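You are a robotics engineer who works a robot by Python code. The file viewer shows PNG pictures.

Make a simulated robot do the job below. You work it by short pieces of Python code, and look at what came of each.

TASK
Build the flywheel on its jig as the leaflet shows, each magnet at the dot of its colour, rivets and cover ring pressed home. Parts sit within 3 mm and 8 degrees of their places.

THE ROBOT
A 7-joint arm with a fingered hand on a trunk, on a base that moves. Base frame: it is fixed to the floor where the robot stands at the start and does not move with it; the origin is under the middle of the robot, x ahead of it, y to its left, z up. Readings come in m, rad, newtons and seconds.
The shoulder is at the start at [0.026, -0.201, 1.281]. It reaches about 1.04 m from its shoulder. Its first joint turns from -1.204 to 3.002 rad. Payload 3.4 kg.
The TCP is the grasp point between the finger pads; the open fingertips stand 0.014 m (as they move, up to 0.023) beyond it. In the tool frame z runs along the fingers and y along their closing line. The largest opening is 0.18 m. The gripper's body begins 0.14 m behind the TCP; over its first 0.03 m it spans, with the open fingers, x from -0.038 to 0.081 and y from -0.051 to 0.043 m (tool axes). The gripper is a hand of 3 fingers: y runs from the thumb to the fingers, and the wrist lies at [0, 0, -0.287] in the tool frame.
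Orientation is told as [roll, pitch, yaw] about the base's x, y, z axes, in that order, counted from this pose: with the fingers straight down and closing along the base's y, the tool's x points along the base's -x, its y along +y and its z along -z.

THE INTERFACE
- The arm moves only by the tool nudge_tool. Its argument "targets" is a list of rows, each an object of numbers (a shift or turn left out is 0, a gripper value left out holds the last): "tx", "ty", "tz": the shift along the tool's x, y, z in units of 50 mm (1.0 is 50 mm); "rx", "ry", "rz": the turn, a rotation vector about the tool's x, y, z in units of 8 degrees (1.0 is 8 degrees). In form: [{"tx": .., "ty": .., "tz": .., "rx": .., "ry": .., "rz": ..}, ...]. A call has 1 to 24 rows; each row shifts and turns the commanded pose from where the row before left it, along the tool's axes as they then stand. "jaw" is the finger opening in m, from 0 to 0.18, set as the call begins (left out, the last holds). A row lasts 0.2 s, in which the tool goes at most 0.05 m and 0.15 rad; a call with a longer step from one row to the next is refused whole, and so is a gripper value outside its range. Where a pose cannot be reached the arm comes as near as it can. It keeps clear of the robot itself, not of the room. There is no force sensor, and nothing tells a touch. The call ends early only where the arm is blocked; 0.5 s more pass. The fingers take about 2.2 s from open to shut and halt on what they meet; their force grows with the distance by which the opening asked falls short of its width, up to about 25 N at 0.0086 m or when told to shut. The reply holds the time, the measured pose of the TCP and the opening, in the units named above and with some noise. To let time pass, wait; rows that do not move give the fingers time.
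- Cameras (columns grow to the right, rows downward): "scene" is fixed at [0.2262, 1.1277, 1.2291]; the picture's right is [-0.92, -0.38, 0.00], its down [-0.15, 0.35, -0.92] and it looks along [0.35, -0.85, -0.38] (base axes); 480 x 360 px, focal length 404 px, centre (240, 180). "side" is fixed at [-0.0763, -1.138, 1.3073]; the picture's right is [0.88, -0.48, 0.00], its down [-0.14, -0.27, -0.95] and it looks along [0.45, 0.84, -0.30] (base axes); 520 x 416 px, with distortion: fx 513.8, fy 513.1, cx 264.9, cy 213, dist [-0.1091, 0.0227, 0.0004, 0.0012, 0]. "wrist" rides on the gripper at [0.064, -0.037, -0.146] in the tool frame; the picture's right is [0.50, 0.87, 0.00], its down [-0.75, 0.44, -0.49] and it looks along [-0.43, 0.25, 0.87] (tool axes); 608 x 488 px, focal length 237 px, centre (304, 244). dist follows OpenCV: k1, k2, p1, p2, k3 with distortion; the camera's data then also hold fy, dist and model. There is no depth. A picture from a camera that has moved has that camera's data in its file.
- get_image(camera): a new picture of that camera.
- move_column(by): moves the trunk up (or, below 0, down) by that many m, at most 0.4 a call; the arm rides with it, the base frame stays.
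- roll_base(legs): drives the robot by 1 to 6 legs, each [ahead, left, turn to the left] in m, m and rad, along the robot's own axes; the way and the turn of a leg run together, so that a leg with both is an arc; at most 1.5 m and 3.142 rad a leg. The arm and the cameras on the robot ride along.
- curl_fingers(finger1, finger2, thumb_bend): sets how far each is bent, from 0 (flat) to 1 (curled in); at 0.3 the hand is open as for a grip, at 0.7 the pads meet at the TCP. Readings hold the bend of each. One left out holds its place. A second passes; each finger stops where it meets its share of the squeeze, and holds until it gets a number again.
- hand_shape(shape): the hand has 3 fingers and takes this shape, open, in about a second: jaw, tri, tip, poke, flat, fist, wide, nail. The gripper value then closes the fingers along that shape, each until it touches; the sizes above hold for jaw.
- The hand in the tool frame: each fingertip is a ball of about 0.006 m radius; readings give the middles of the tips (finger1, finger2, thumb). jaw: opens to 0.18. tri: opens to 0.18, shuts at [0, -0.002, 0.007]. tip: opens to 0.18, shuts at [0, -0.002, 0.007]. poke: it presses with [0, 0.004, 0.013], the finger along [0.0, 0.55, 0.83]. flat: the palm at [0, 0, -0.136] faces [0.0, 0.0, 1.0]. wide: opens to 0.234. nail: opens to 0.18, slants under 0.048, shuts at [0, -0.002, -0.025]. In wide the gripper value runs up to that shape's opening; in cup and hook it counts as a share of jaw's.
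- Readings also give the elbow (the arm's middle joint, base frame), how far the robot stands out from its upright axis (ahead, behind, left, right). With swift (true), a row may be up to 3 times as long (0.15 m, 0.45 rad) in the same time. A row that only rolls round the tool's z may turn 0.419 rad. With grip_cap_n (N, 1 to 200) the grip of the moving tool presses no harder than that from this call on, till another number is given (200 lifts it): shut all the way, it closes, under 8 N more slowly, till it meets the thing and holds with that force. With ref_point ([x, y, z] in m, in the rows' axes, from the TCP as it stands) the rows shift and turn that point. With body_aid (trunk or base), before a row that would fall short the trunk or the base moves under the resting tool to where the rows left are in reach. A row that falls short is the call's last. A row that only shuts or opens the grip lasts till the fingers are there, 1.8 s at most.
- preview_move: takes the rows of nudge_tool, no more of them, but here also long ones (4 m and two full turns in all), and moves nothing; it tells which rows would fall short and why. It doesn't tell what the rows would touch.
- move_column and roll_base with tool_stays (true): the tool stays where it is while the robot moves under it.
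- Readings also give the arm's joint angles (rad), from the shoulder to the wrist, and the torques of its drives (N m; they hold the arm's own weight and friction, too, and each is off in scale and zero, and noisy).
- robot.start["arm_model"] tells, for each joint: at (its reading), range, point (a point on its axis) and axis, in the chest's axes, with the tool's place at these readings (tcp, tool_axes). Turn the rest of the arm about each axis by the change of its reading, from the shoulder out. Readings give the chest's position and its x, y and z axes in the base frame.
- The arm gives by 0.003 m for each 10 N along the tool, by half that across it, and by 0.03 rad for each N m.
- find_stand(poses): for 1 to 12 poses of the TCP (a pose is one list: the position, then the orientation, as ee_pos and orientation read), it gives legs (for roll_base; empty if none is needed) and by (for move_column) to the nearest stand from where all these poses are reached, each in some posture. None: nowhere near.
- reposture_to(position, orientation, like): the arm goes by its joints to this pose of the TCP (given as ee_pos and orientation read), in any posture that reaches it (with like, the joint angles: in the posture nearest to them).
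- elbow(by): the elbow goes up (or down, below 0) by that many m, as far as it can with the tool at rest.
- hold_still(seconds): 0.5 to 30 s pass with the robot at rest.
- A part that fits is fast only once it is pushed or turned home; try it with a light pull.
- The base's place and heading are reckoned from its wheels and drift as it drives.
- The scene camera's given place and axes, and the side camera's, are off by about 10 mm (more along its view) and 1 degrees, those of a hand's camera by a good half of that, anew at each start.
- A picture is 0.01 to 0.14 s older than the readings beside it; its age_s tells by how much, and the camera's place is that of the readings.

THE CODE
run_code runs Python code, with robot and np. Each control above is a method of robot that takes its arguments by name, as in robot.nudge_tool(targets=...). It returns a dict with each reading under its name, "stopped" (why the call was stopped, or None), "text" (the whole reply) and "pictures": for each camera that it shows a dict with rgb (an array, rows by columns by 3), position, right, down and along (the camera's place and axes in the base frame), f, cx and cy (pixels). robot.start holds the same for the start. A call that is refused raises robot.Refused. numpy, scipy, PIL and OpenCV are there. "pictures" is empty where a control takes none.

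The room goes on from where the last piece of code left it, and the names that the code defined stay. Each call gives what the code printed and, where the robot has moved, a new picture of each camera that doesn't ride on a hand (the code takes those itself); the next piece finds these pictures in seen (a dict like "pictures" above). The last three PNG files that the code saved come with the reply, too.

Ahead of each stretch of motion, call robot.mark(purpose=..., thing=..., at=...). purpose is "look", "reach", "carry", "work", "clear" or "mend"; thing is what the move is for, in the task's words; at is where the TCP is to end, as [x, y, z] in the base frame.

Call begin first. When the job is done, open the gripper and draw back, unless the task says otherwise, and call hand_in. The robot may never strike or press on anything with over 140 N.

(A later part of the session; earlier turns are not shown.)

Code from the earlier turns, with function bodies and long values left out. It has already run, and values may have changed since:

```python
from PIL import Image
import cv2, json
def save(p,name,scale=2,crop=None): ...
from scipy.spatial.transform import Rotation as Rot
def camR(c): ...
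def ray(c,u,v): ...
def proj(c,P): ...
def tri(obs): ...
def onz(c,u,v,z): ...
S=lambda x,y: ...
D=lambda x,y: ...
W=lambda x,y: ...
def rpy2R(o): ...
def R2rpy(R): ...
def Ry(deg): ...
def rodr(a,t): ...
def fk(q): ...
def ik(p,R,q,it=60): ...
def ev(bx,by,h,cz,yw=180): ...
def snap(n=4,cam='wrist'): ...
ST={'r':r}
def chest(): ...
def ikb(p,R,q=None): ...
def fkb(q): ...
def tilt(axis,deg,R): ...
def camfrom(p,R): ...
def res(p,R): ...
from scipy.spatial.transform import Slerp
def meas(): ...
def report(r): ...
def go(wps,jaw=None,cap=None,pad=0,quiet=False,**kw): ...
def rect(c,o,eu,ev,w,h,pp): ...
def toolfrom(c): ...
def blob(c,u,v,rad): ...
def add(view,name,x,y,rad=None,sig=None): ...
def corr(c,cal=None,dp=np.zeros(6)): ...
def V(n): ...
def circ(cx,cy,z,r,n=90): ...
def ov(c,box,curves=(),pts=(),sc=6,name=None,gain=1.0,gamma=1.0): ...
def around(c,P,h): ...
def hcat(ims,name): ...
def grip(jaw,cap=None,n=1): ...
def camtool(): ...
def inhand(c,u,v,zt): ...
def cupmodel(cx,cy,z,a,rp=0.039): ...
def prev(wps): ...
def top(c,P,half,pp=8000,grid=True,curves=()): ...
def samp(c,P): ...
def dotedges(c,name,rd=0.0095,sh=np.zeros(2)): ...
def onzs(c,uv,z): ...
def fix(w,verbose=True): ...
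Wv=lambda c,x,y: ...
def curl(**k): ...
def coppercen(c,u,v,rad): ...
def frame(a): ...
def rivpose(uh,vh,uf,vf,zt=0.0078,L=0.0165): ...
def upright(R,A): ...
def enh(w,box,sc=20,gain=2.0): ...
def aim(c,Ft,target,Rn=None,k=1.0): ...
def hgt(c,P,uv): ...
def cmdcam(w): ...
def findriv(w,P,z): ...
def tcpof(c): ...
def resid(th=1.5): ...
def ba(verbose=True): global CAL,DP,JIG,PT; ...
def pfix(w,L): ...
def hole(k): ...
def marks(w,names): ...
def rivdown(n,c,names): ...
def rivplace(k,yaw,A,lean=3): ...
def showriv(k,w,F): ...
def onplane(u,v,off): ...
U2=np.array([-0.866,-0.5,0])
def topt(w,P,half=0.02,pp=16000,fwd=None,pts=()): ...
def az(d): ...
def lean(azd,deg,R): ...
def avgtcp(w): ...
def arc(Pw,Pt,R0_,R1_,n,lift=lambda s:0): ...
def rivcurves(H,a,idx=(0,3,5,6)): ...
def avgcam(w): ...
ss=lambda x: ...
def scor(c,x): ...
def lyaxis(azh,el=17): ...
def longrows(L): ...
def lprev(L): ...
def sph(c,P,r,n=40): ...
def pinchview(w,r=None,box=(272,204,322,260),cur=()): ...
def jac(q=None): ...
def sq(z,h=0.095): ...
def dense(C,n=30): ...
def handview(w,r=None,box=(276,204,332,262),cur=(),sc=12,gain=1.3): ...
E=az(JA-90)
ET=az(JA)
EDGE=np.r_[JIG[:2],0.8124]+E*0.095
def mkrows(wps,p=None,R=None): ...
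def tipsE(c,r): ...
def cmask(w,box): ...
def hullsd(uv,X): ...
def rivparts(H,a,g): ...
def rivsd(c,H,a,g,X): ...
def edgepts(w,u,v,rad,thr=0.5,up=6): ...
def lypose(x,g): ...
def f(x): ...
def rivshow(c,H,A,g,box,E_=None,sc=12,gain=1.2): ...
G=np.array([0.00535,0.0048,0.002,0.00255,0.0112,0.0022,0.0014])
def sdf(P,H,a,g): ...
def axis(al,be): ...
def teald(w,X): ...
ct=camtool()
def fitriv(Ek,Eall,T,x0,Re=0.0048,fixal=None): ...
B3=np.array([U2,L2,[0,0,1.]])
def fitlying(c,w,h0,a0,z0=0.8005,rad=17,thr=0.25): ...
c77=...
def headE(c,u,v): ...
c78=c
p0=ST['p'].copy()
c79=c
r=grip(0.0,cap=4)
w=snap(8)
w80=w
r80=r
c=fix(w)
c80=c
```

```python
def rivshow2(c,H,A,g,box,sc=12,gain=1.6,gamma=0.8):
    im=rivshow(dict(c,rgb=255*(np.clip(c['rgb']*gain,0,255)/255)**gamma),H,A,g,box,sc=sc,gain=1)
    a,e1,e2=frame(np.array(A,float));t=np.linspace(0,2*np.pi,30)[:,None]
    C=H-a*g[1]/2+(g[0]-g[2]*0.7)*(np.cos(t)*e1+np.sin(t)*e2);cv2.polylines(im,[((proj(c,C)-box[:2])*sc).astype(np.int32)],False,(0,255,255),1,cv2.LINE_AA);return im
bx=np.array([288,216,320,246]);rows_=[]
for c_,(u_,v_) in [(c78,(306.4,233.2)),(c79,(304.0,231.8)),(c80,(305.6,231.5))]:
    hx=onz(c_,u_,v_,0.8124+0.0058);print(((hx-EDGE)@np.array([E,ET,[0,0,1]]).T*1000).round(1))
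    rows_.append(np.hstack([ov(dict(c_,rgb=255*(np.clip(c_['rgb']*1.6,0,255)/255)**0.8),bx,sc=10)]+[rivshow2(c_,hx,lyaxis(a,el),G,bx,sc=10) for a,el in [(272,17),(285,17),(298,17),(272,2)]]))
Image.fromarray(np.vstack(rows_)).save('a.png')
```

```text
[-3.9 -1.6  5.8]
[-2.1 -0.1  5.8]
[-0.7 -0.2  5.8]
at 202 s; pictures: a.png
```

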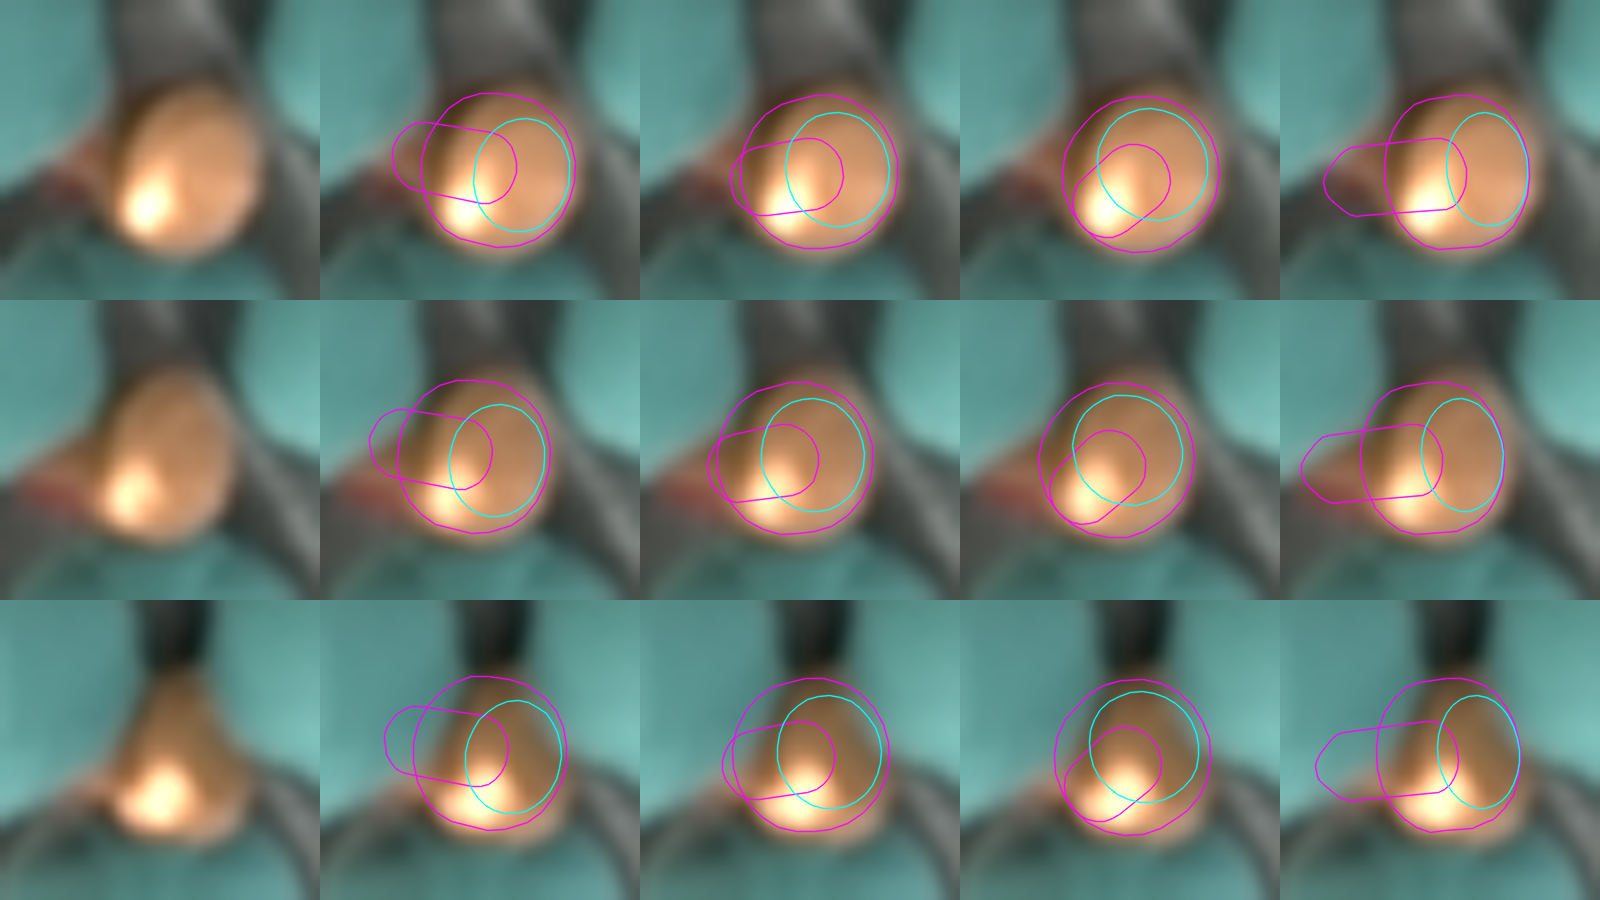

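```python
robot.mark(purpose='carry',thing='rivet',at=[0.568,0.126,0.847])
p0=ST['p'].copy()
r=go([(p0+E*0.003+[0,0,0.001],None,0.0015),(p0+E*0.01+[0,0,0.008],None,0.004)],quiet=True)
p0=ST['p'].copy();sl=Slerp([0,1],Rot.from_matrix([ST['R'],Ry(150)]));p1=np.array([0.562,-0.025,0.85])
wps=[(p0+(p1-p0)*(i/7),sl(i/7).as_matrix(),0.05) for i in range(1,8)]
pv=prev(wps);print(pv)
if pv.startswith('every'):
    r=go(wps);print(r['fingertips'],r['bend'])
    w=snap(12);w81=w;r81=r
    hcat([handview(w80,r80,gain=1.6),enh(w81,(276,204,332,262),sc=12,gain=1.3)],'a.png')
```

```text
every row is in reach
fingertips at the last pose, as now bent (base frame): [[0.566, -0.036, 0.843], [0.552, -0.027, 0.842], [0.565, -0.02, 0.843]]
t 206.9 pos [ 0.5608 -0.0276  0.8491] err mm [-1.2 -2.6 -0.9] rot err deg [-0.14  0.21 -0.17] w 0.0058 q [-0.    1.96 -1.08  2.   -1.57  0.45 -0.15] stopped None
[[0.0098, 0.0065, 0.0071], [-0.0078, 0.0041, 0.007], [0.0008, -0.0084, 0.0066]] [0.68, 0.69, 0.69]
at 207 s; pictures: scene, side, a.png
```

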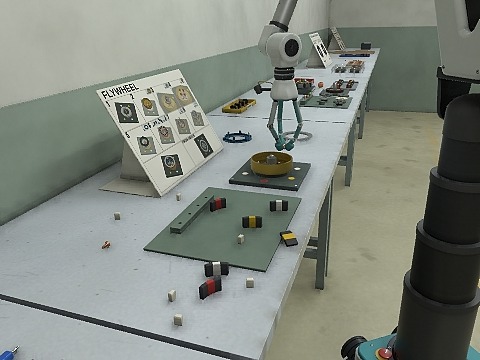

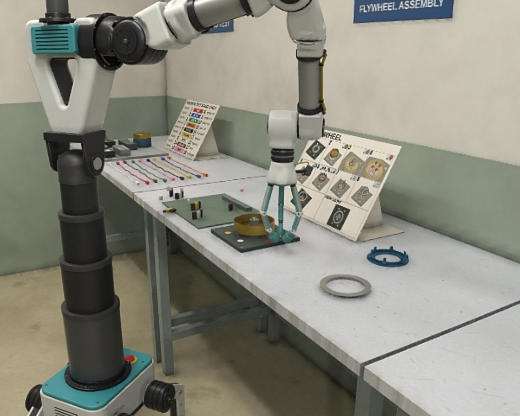

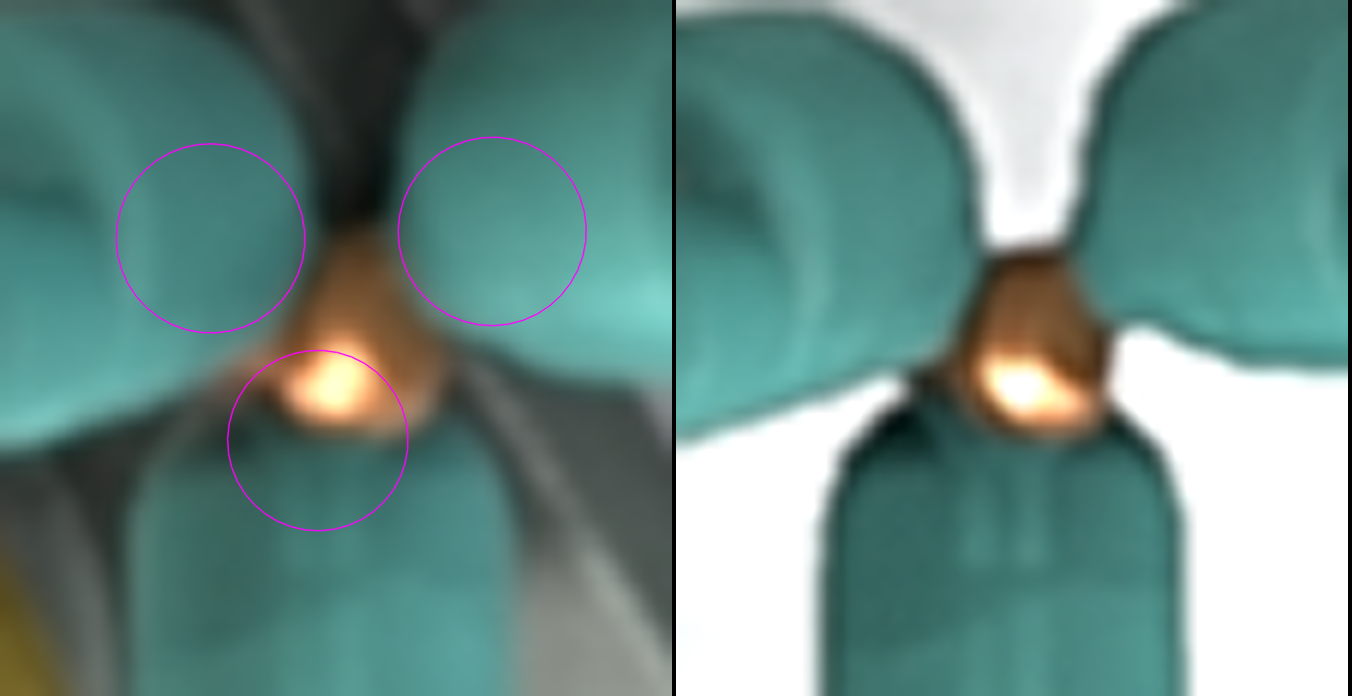

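```python
sd=snap(16,'side');s=snap(16,'scene')
hcat([enh(sd,(268,222,304,254),sc=20,gain=1.2),enh(s,(266,130,302,162),sc=20,gain=1.2)],'c.png')
E81=edgepts(w81,305.5,232,14,thr=0.18)
ang=np.degrees(np.arctan2(E81[:,1]-232.5,E81[:,0]-305.5))
keep=((ang>-8)&(ang<145))|((ang>-112)&(ang<-68))
T81=(np.array(r80['fingertips'])+np.array(r81['fingertips']))/2
ims=[]
for al in (35,42,50,58):
    H,A,s_=fitriv(E81[keep],E81,T81,np.r_[0.002,0.001,0.003,al,0],fixal=al);F=H+A*(G[1]/2+G[4])
    print(al,'cost %.1f'%s_.cost,'H',(B3@H*1000).round(1),'be',s_.x[4].round(1),'F',(B3@F*1000).round(1),(np.array([sdf(t,H,A,G) for t in T81])*1000).round(1).tolist())
    ims.append(rivshow(dict(ct,rgb=w81['rgb']),H,A,G,np.array([288,216,320,246]),E81,sc=12,gain=1.4))
print(T81@B3.T*1000)
hcat(ims,'a.png')
```

```text
35 cost 6.6 H [-1.7  1.3  2.8] be -5.0 F [ 9.4  0.1 10.6] [[5.3, 10.1], [5.1, 4.3], [5.6, 5.8]]
42 cost 7.4 H [-1.6  1.4  3. ] be -5.5 F [ 8.5  0.  12.1] [[5.2, 9.8], [4.8, 4.3], [5.6, 5.9]]
50 cost 8.7 H [-1.4  1.4  2.9] be -6.1 F [ 7.3 -0.1 13.3] [[5.2, 9.4], [4.6, 4.6], [5.5, 5.9]]
58 cost 10.0 H [-1.3  1.2  2.6] be -4.0 F [ 5.9  0.2 14.1] [[5.6, 9.1], [4.7, 4.8], [5.3, 6.1]]
[[-11.2587   0.6009   7.25  ]
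 [  4.8847   7.439    7.15  ]
 [  3.5072  -7.6744   6.6   ]]
at 207 s; pictures: c.png, a.png
```

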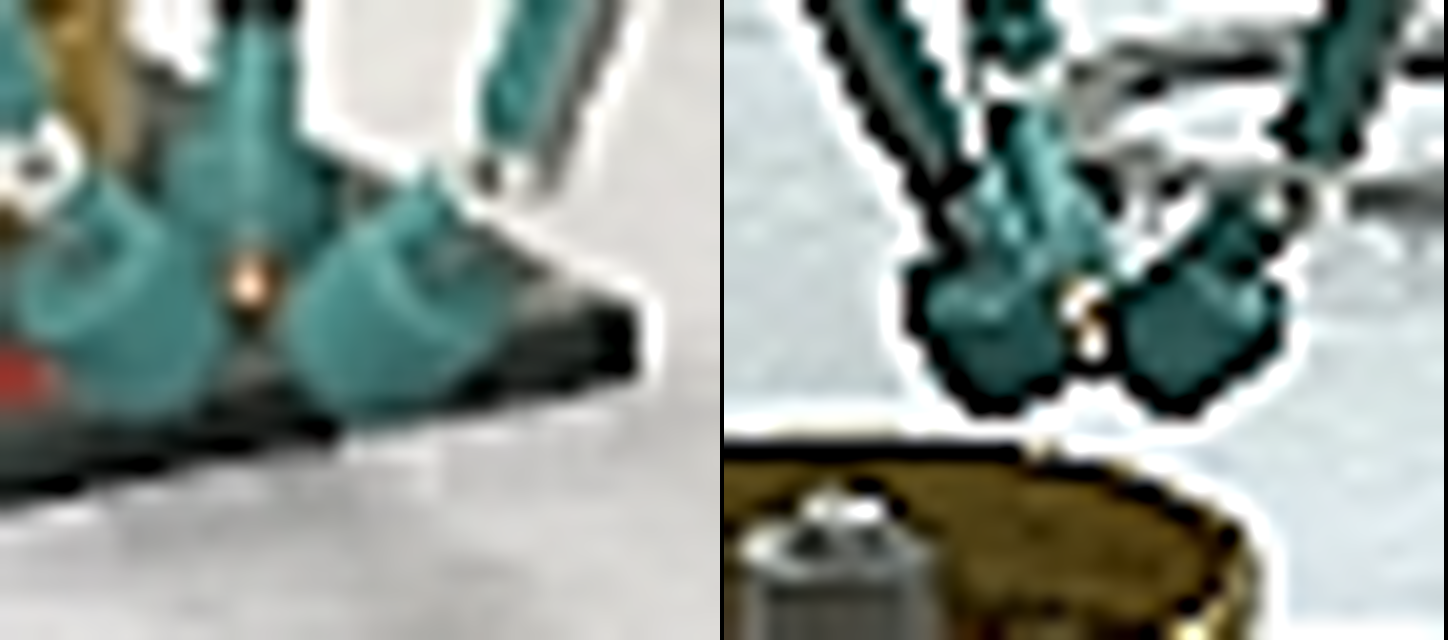

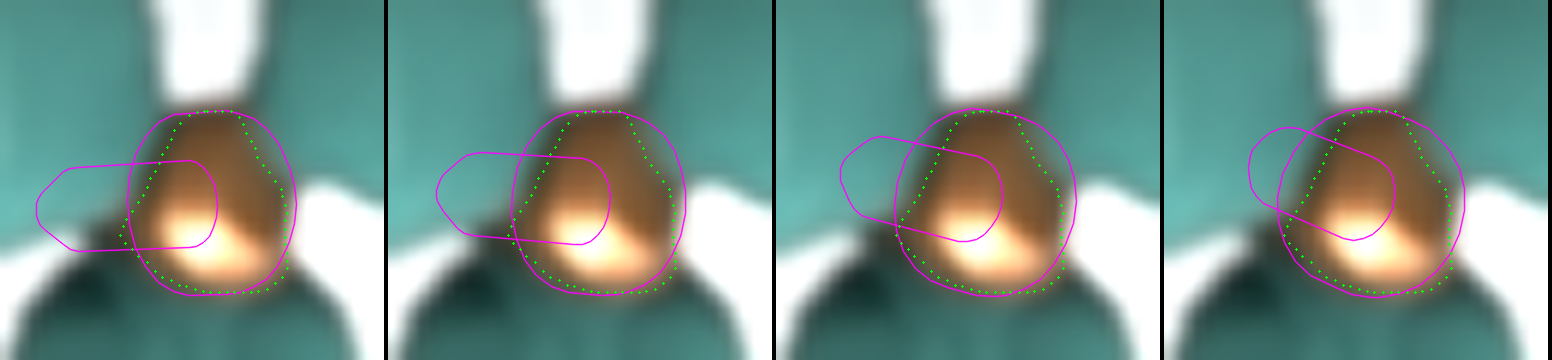

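```python
PV=U2*0.0045+np.array([0,0,0.007])
for Q,a2 in [((0.61,-0.09),20),((0.62,-0.09),0),((0.62,-0.09),40)]:
    Rl=lean(a2,35,Ry(a2+30));R0_=Ry(a2+30);Pw=np.r_[Q,0.8075]
    L=[(Pw+[0,0,0.02]-Rl@PV,Rl),(Pw-Rl@PV,Rl),(Pw-R0_@PV,R0_)]
    print(Q,a2,lprev(L))
    q=np.array(ST['r']['joint angles'])
    for p,R in L:
        q,e,m=ikb(p,R,q);print(q.round(2),round(e,4),fkb(q)[2][3].round(3))
```

```text
(0.61, -0.09) 20 every row is in reach

[ 0.2   1.47 -0.85  1.22 -1.43  1.53  1.05] 0.0 [ 0.509 -0.164  1.283]
[ 0.36  1.44 -1.06  1.18 -1.41  1.49  1.03] 0.0 [ 0.514 -0.157  1.273]
[ 0.09  1.87 -1.28  1.74 -1.21  0.4   1.09] 0.0 [ 0.483 -0.181  1.425]
(0.62, -0.09) 0 every row is in reach

[ 0.15  1.47 -0.86  1.07 -1.2   1.5   1.16] 0.0 [ 0.506 -0.166  1.281]
[ 0.29  1.44 -1.04  1.03 -1.18  1.48  1.14] 0.0 [ 0.511 -0.159  1.27 ]
[ 0.01  1.87 -1.21  1.72 -1.15  0.39  1.4 ] 0.0 [ 0.489 -0.176  1.425]
(0.62, -0.09) 40 every row is in reach

[ 0.31  1.45 -0.9   1.34 -1.65  1.57  0.91] 0.0 [ 0.514 -0.158  1.278]
[ 0.5   1.43 -1.14  1.3  -1.63  1.52  0.9 ] 0.0 [ 0.521 -0.15   1.272]
[ 0.18  1.85 -1.32  1.71 -1.22  0.45  0.73] 0.0 [ 0.478 -0.188  1.417]
at 207 s; pictures: scene, side
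```

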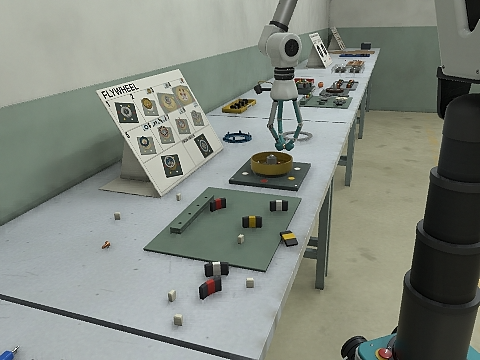

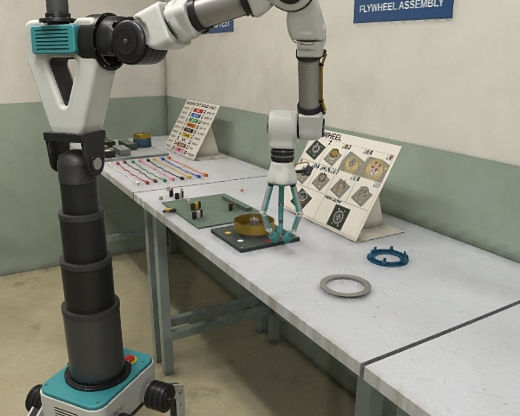

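```python
a2=15;Rl=lean(a2,35,Ry(a2+30));Pw=np.array([0.60,-0.09,0.8115]);ph=Pw-Rl@PV
robot.mark(purpose='mend',thing='rivet',at=[float(x) for x in ph-[0,0,0.004]])
p0=ST['p'].copy();sl=Slerp([0,1],Rot.from_matrix([ST['R'],Rl]));n=15
wps=[(p0+(ph+[0,0,0.003]-p0)*np.array([ss(i/n*1.15)]*2+[ss((i/n-0.3)/0.7)]),sl(i/n).as_matrix(),0.05) for i in range(1,n+1)]+[(ph,Rl,0.003)]
pv=prev(wps);print(len(mkrows(wps)[0]),pv)
if pv.startswith('every'):
    r=go(wps,pad=1);print(r['fingertips'],r['bend'],r['joint torques'])
    w=snap(8);w82=w;r82=r;c=fix(w);c82=c;print(avgtcp(w))
    for t in np.array(r['fingertips']): print(c['tcp']+c['Rt']@t)
    hcat([enh(w81,(276,204,332,262),sc=12,gain=1.3),enh(w82,(276,204,332,262),sc=12,gain=1.3)],'a.png')
```

```text
16 every row is in reach
fingertips at the last pose, as now bent (base frame): [[0.587, -0.095, 0.821], [0.598, -0.084, 0.811], [0.601, -0.099, 0.812]]
t 210.8 pos [ 0.5995 -0.0903  0.8193] err mm [-0.8 -0.4 -0.5] rot err deg [ 0.01 -0.06  0.32] w 0.0058 q [-0.02  1.46 -0.67  1.24 -1.39  1.49  1.11] stopped None
[[0.0086, 0.0059, 0.0072], [-0.0078, 0.0041, 0.007], [0.0008, -0.0084, 0.0066]] [0.68, 0.69, 0.69] [6.63, 22.42, 7.6, 0.59, 0.63, 0.69, -0.08]
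fix {'dR0': 48, 'dYf': 41, 'dWf': 40} dp [ 0.6 -1.1  0.1 -1.7 -1.1  0.2] rd 0.0090 rms 0.19 tcp [ 0.5995 -0.0906  0.8184]
[ 0.5991 -0.0898  0.8189]
[ 0.5871 -0.0931  0.8185]
[ 0.5974 -0.0834  0.81  ]
[ 0.6007 -0.0982  0.811 ]
at 211 s; pictures: scene, side, a.png
```

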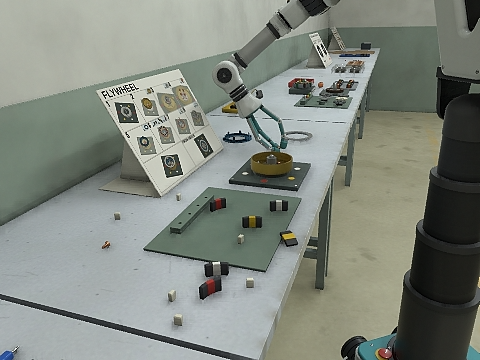

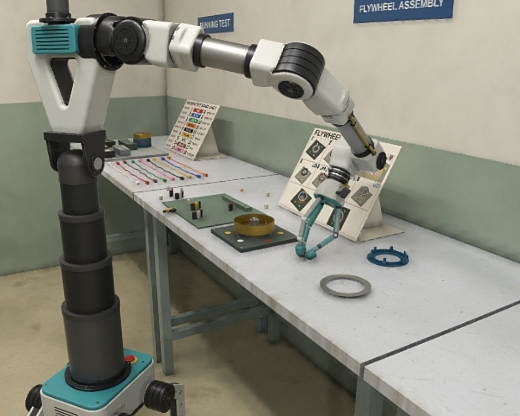

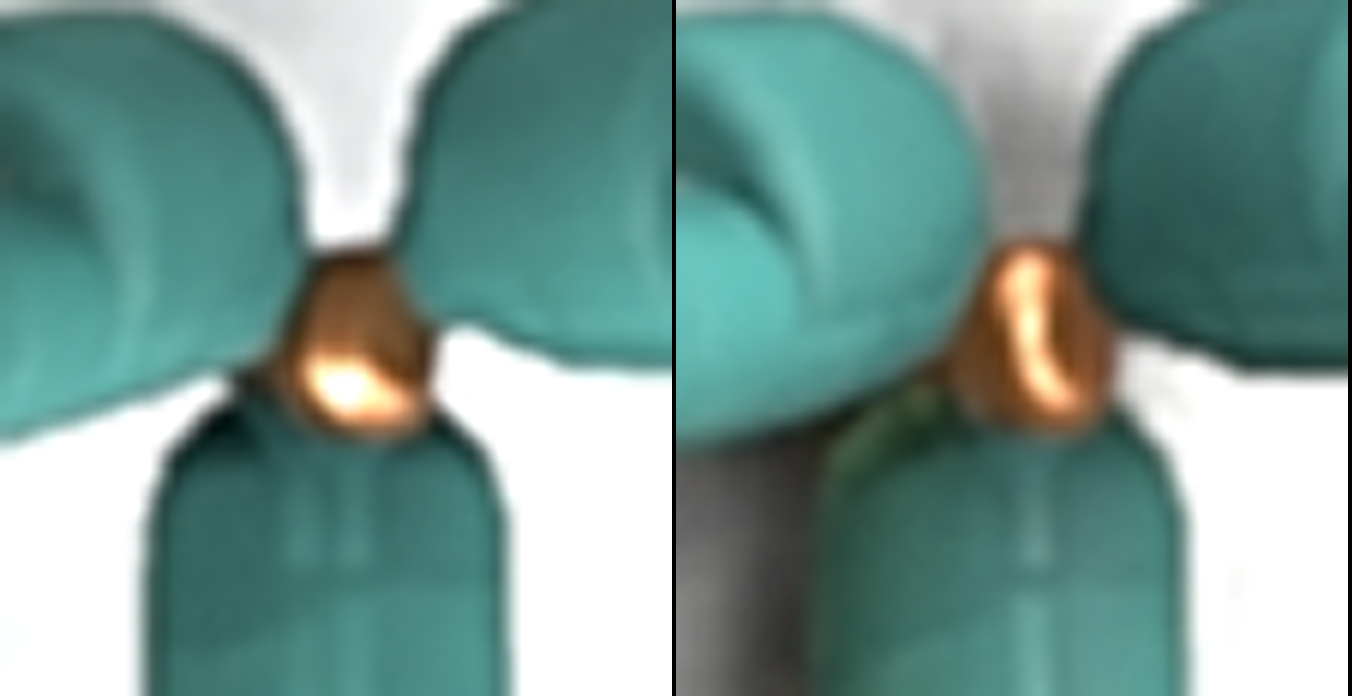

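```python
r=go([(ST['p']+[0,0,-0.0038],None,0.0014)]);print(r['fingertips'],r['bend'],r['joint torques'])
w=snap(8);w83=w;r83=r;c=fix(w);c83=c;print(avgtcp(w))
for t in np.array(r['fingertips']): print(c['tcp']+c['Rt']@t)
hcat([enh(w82,(276,204,332,262),sc=12,gain=1.3),enh(w83,(276,204,332,262),sc=12,gain=1.3)],'a.png')
```

```text
t 211.8 pos [ 0.6003 -0.091   0.8164] err mm [-0.  -1.1  0.4] rot err deg [ 0.01 -0.06  0.32] w 0.0058 q [-0.01  1.46 -0.67  1.23 -1.4   1.49  1.1 ] stopped None
[[0.0086, 0.0059, 0.0072], [-0.0075, 0.005, 0.0077], [0.0008, -0.0084, 0.0066]] [0.68, 0.69, 0.69] [6.38, 21.08, 7.35, 0.57, 0.59, 0.42, -0.07]
fix {'dR0': 48, 'dYf': 48, 'dWf': 40} dp [-0.1 -0.1  1.  -1.8  0.1  0.9] rd 0.0089 rms 0.19 tcp [ 0.6002 -0.0914  0.8158]
[ 0.6003 -0.091   0.8156]
[ 0.5878 -0.094   0.8158]
[ 0.597  -0.0839  0.8072]
[ 0.6014 -0.0991  0.8084]
at 212 s; pictures: scene, side, a.png
```

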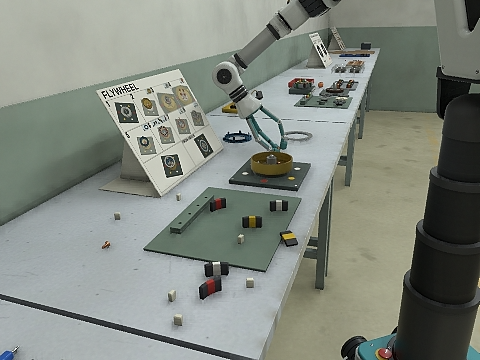

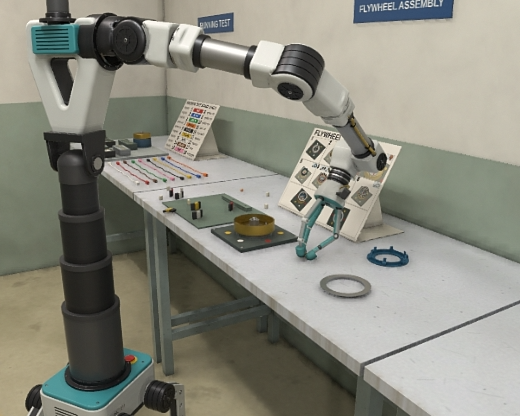

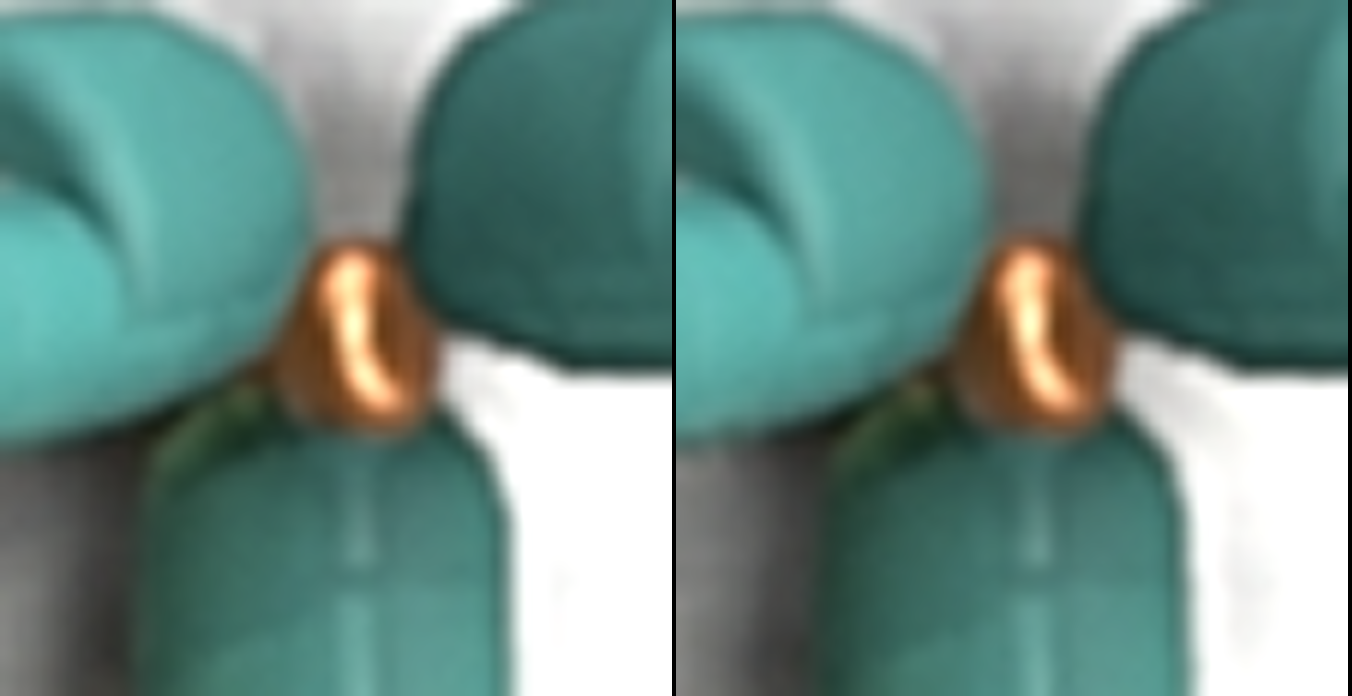

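```python
r=curl(finger1=0.673,finger2=0.687,thumb_bend=0.693);print(r['joint torques'])
w=snap(8);w84=w;r84=r;c=fix(w);c84=c;print(avgtcp(w))
for t in np.array(r['fingertips']): print(c['tcp']+c['Rt']@t)
hcat([handview(w84,r84),enh(w84,(276,204,332,262),sc=12,gain=1.3)],'a.png')
```

```text
t 212.7 pos [ 0.6003 -0.0907  0.8163] err mm [-0.  -0.8  0.3] rot err deg [ 0.01 -0.06  0.32] w 0.0048 q [-0.01  1.46 -0.67  1.23 -1.4   1.49  1.1 ] stopped None
tips [[0.0119, 0.0077, 0.0071], [-0.0084, 0.0058, 0.007], [0.0008, -0.0084, 0.0066]] [0.67, 0.68, 0.69]
[6.19, 20.87, 7.44, 0.85, 0.62, 0.15, -0.05]
fix {'dR0': 48, 'dYf': 48, 'dWf': 40} dp [-0.1 -0.1  1.  -2.  -0.1  0.9] rd 0.0089 rms 0.19 tcp [ 0.6002 -0.0911  0.8157]
[ 0.6004 -0.0907  0.8156]
[ 0.5849 -0.0946  0.818 ]
[ 0.5974 -0.0824  0.8075]
[ 0.6014 -0.0988  0.8083]
at 213 s; pictures: scene, side, a.png
```

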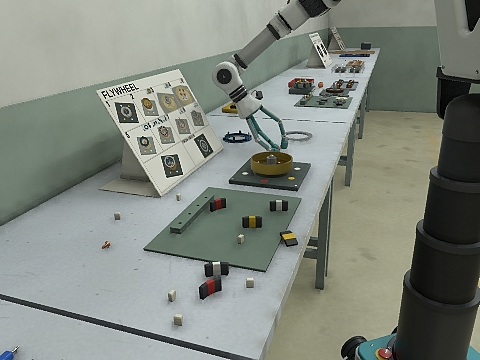

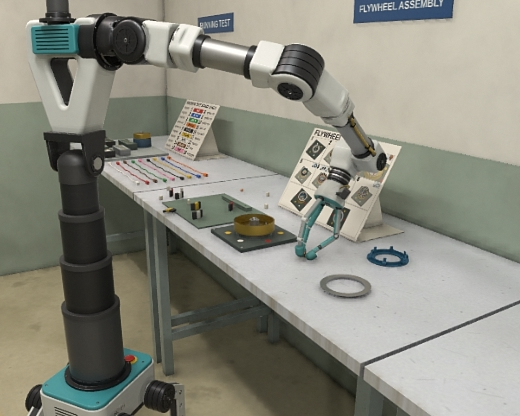

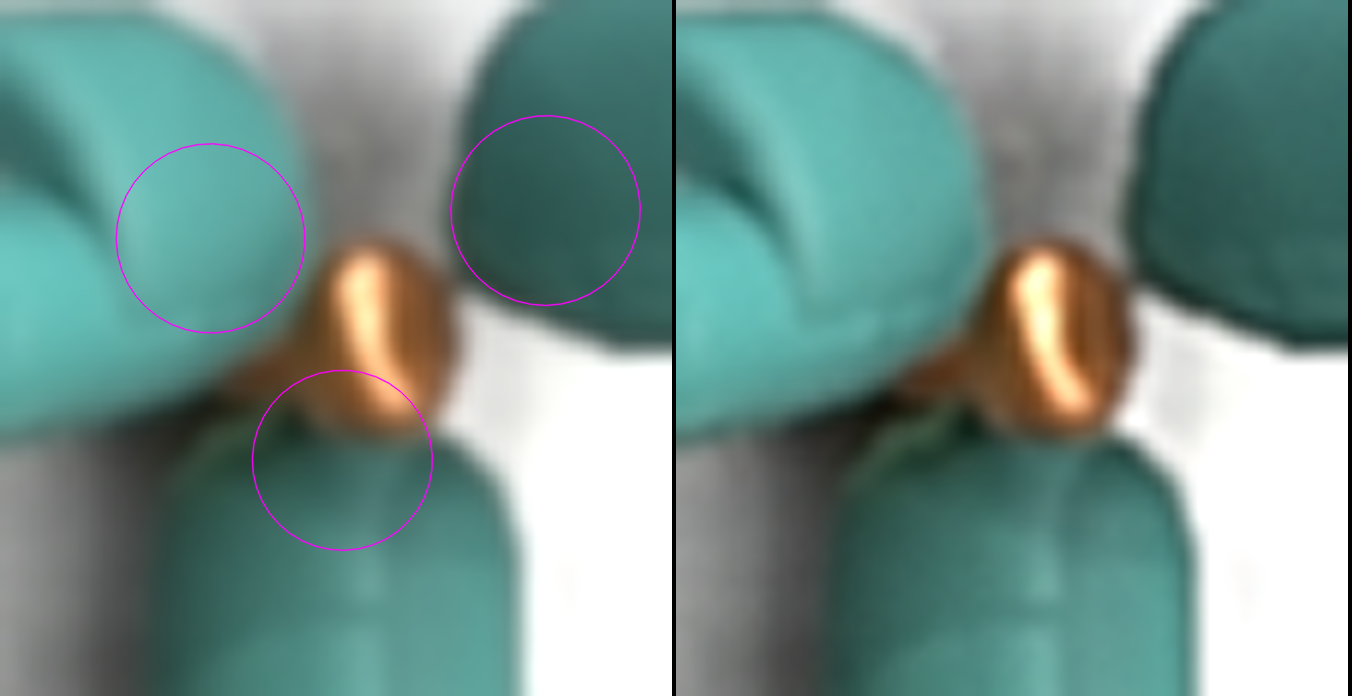

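```python
bx=np.array([286,216,322,246]);ims=[]
wv=dict(c84,rgb=255*(np.clip(w84['rgb']*1.7,0,255)/255)**0.7)
ims.append(ov(wv,bx,sc=11))
X=az(a2);Y=az(a2+90)
for al,be in [(25,0),(33,0),(42,0)]:
    A=c84['Rt']@axis(al,be);tl_=np.arccos(-A[2]);zc=0.8005+0.0136*np.cos(tl_)+0.0014*np.sin(tl_)
    H=onz(c84,307.0,232.3,zc);Ht=c84['Rt'].T@(H-c84['tcp'])
    print(al,'tilt',np.degrees(tl_).round(),'H tool',(B3@Ht*1000).round(1),(np.array([sdf(t,Ht,axis(al,be),G) for t in np.array(r84['fingertips'])])*1000).round(1).tolist())
    ims.append(rivshow2(wv,H,A,G,bx,sc=11,gain=1,gamma=1))
hcat(ims,'a.png')
sd=snap(16,'side');hcat([enh(sd,(288,236,324,268),sc=20,gain=1.2)],'c.png')
```

```text
25 tilt 30.0 H tool [-1.9  1.9  4.7] [[8.3, 13.5], [4.7, 4.8], [5.4, 7.0]]
33 tilt 22.0 H tool [-2.   1.6  4. ] [[7.7, 12.8], [5.2, 5.1], [5.4, 6.7]]
42 tilt 13.0 H tool [-2.1  1.4  3.5] [[7.3, 12.1], [5.5, 5.5], [5.4, 6.6]]
at 213 s; pictures: a.png, c.png
```

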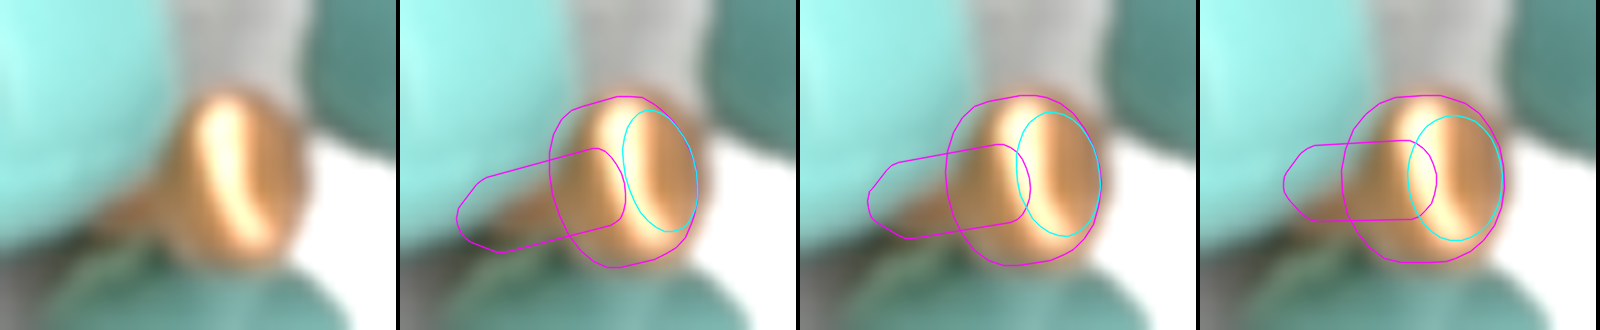

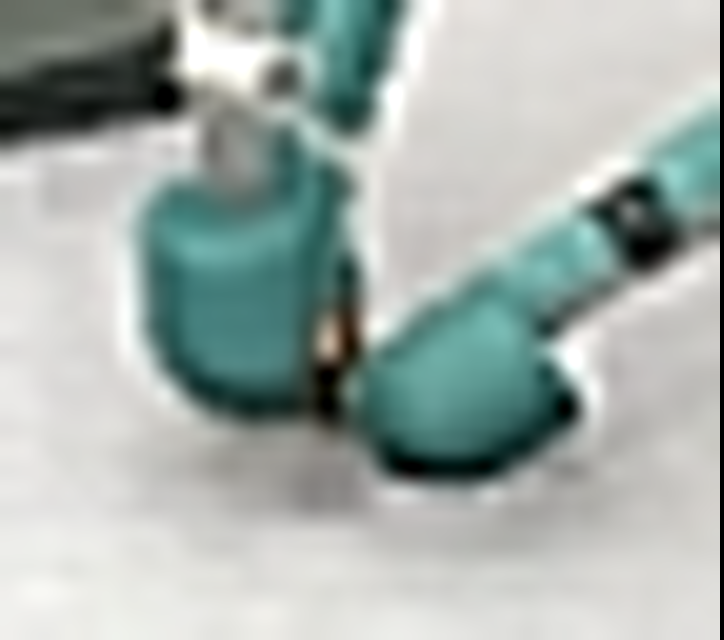

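```python
r=grip(0.0,cap=3)
w=snap(8);w85=w;r85=r
Pw=ST['p']+ST['R']@PV;Rl2=lean(a2,55,Ry(a2+30));n=6
wps=[(p+[0,0,0.0005*(i+1)/n+0.0025*np.sin(np.pi*(i+1)/(n+0.6))],R,0.05) for i,(p,R) in enumerate(arc(Pw,PV,ST['R'],Rl2,n))]
pv=prev(wps);print(pv)
q,e,m=ikb(*wps[-1][:2]);print(q.round(2),fkb(q)[2].round(3))
hcat([handview(w84,r84),handview(w85,r85)],'a.png')
```

```text
t 213.5 pos [ 0.6004 -0.0905  0.816 ] err mm [ 0.1 -0.6 -0. ] rot err deg [ 0.13 -0.09  0.35] w 0.0069 q [-0.01  1.45 -0.67  1.23 -1.4   1.49  1.1 ] stopped None
tips [[0.0095, 0.0063, 0.0074], [-0.0077, 0.0062, 0.0075], [0.0006, -0.0068, 0.0064]] [0.68, 0.68, 0.69]
every row is in reach
fingertips at the last pose, as now bent (base frame): [[0.59, -0.094, 0.822], [0.597, -0.083, 0.809], [0.6, -0.098, 0.81]]
[ 0.78  1.15 -1.59  0.66 -1.3   1.82  0.86] [[ 0.194  0.163  1.341]
 [ 0.242  0.105  1.341]
 [ 0.335  0.045  1.307]
 [ 0.557 -0.073  1.207]
 [ 0.655 -0.099  1.146]
 [ 0.83  -0.028  0.981]
 [ 0.787 -0.04   0.95 ]]
at 213 s; pictures: scene, side, a.png
```

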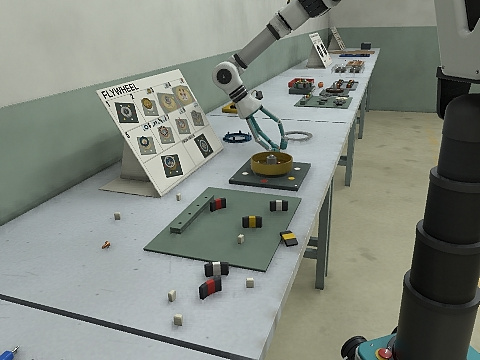

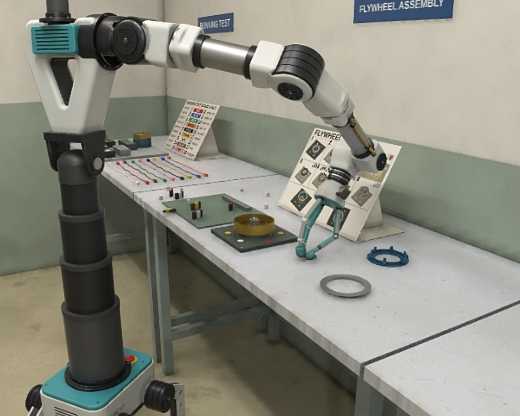

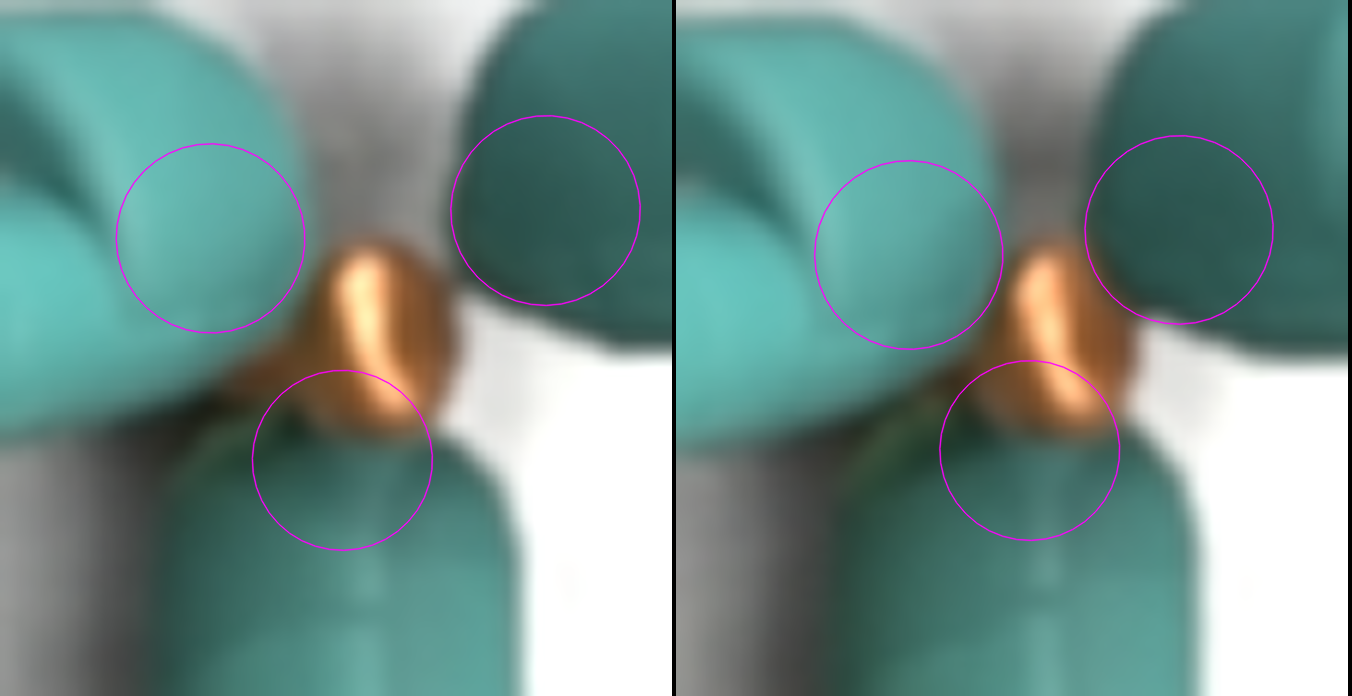

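```python
a2=318;Rl2=lean(a2,55,Ry(a2+30));n=9
Pw=ST['p']+ST['R']@PV;sl=Slerp([0,1],Rot.from_matrix([ST['R'],Rl2]));wps=[]
for i in range(1,n+1):
    R=sl(i/n).as_matrix();wps.append((Pw+[0,0,0.003*i/n+0.007*np.sin(np.pi*i/n)**0.7]-R@PV,R,0.05))
pv=prev(wps);print(len(mkrows(wps)[0]),pv)
if pv.startswith('every'):
    r=go(wps,pad=1);print(r['fingertips'],r['bend'],r['joint torques'])
    w=snap(8);w86=w;r86=r;c=fix(w);c86=c;print(avgtcp(w))
    for t in np.array(r['fingertips']): print(c['tcp']+c['Rt']@t)
    hcat([enh(w85,(276,204,332,262),sc=12,gain=1.3),enh(w86,(276,204,332,262),sc=12,gain=1.3)],'a.png')
```

```text
9 every row is in reach
fingertips at the last pose, as now bent (base frame): [[0.593, -0.086, 0.824], [0.605, -0.085, 0.811], [0.595, -0.096, 0.811]]
t 216.0 pos [ 0.6048 -0.0961  0.817 ] err mm [ 2.5 -4.  -1.4] rot err deg [-0.11  0.47  0.11] w 0.0074 q [ 0.09  1.13 -0.65  0.32 -0.99  1.93  1.24] stopped None
[[0.0095, 0.0063, 0.0074], [-0.0087, 0.0047, 0.0071], [0.0006, -0.0068, 0.0064]] [0.68, 0.68, 0.69] [4.09, 23.36, 3.54, -0.14, 0.71, 0.7, -0.05]
fix {'dR0': 29, 'dYf': 26, 'dWn': 48} dp [-1.4  0.3  0.4 -1.8  0.2 -0.3] rd 0.0091 rms 0.44 tcp [ 0.6045 -0.0954  0.8167]
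[ 0.6054 -0.0958  0.8167]
[ 0.5957 -0.0864  0.8218]
[ 0.6079 -0.0872  0.8083]
[ 0.5977 -0.0976  0.8107]
at 216 s; pictures: scene, side, a.png
```

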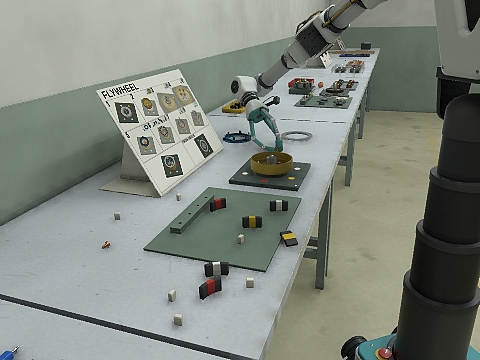

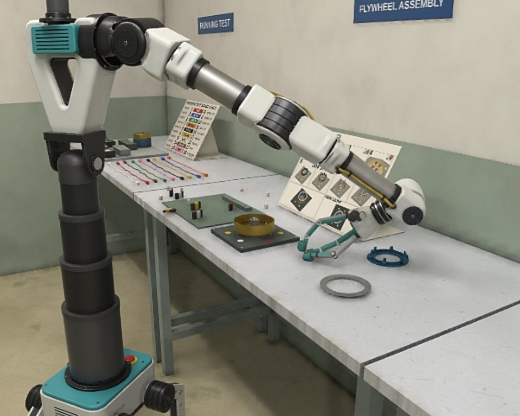

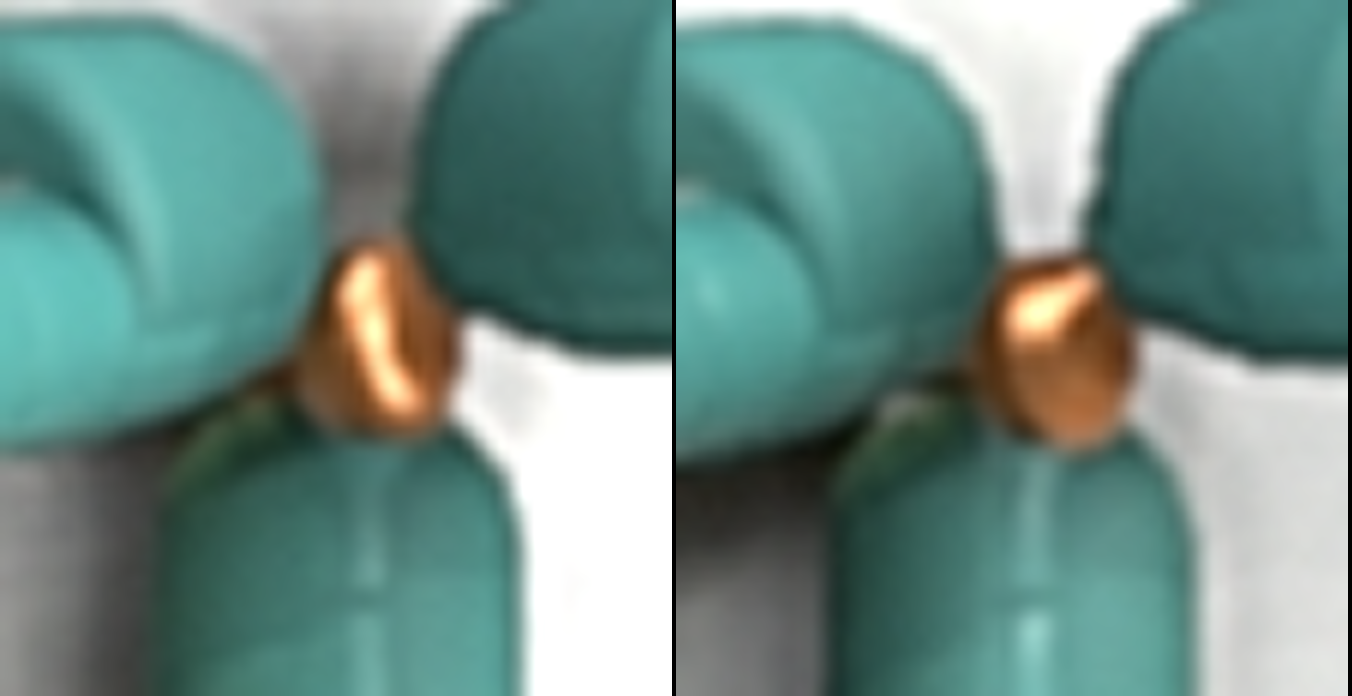

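```python
w=snap(16);w86=w
E86=edgepts(w86,307.5,233,14,thr=0.2)
ang=np.degrees(np.arctan2(E86[:,1]-233.4,E86[:,0]-307.8))
keep=((ang>-15)&(ang<175))|((ang>-125)&(ang<-70))
T86=np.array(r86['fingertips']);bx=np.array([290,218,322,248])
wv=dict(ct,rgb=255*(np.clip(w86['rgb']*1.4,0,255)/255)**0.8);ims=[ov(wv,bx,sc=10)]
for al in (35,48,60,72):
    H,A,s_=fitriv(E86[keep],E86,T86,np.r_[0.002,0.001,0.003,al,0],fixal=al);F=H+A*(G[1]/2+G[4])
    print(al,'cost %.1f'%s_.cost,'H',(B3@H*1000).round(1),'be',s_.x[4].round(1),'F',(B3@F*1000).round(1),(np.array([sdf(t,H,A,G) for t in T86])*1000).round(1).tolist())
    ims.append(rivshow2(wv,H,A,G,bx,sc=10,gain=1,gamma=1))
print(T86@B3.T*1000)
hcat(ims,'a.png')
sd=snap(16,'side');hcat([enh(sd,(290,238,326,270),sc=20,gain=1.2)],'c.png')
```

```text
35 cost 6.8 H [-2.7  2.6  3.4] be -10.5 F [ 8.2  0.1 11.1] [[4.3, 9.1], [5.4, 4.9], [5.8, 5.0]]
48 cost 5.1 H [-2.5  2.4  3.1] be -5.2 F [ 6.5  1.1 13.2] [[4.5, 8.7], [5.5, 4.9], [5.2, 5.6]]
60 cost 4.9 H [-2.3  2.3  2.9] be -5.6 F [ 4.4  1.  14.6] [[4.9, 8.2], [5.2, 5.6], [5.0, 5.8]]
72 cost 6.0 H [-2.3  1.9  2.2] be -1.3 F [ 2.   1.6 15.1] [[5.0, 7.8], [5.5, 6.1], [4.8, 6.2]]
[[-11.377    0.7058   7.4   ]
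 [  5.1842   8.4202   7.1   ]
 [  2.8804  -6.1888   6.4   ]]
at 216 s; pictures: a.png, c.png
```

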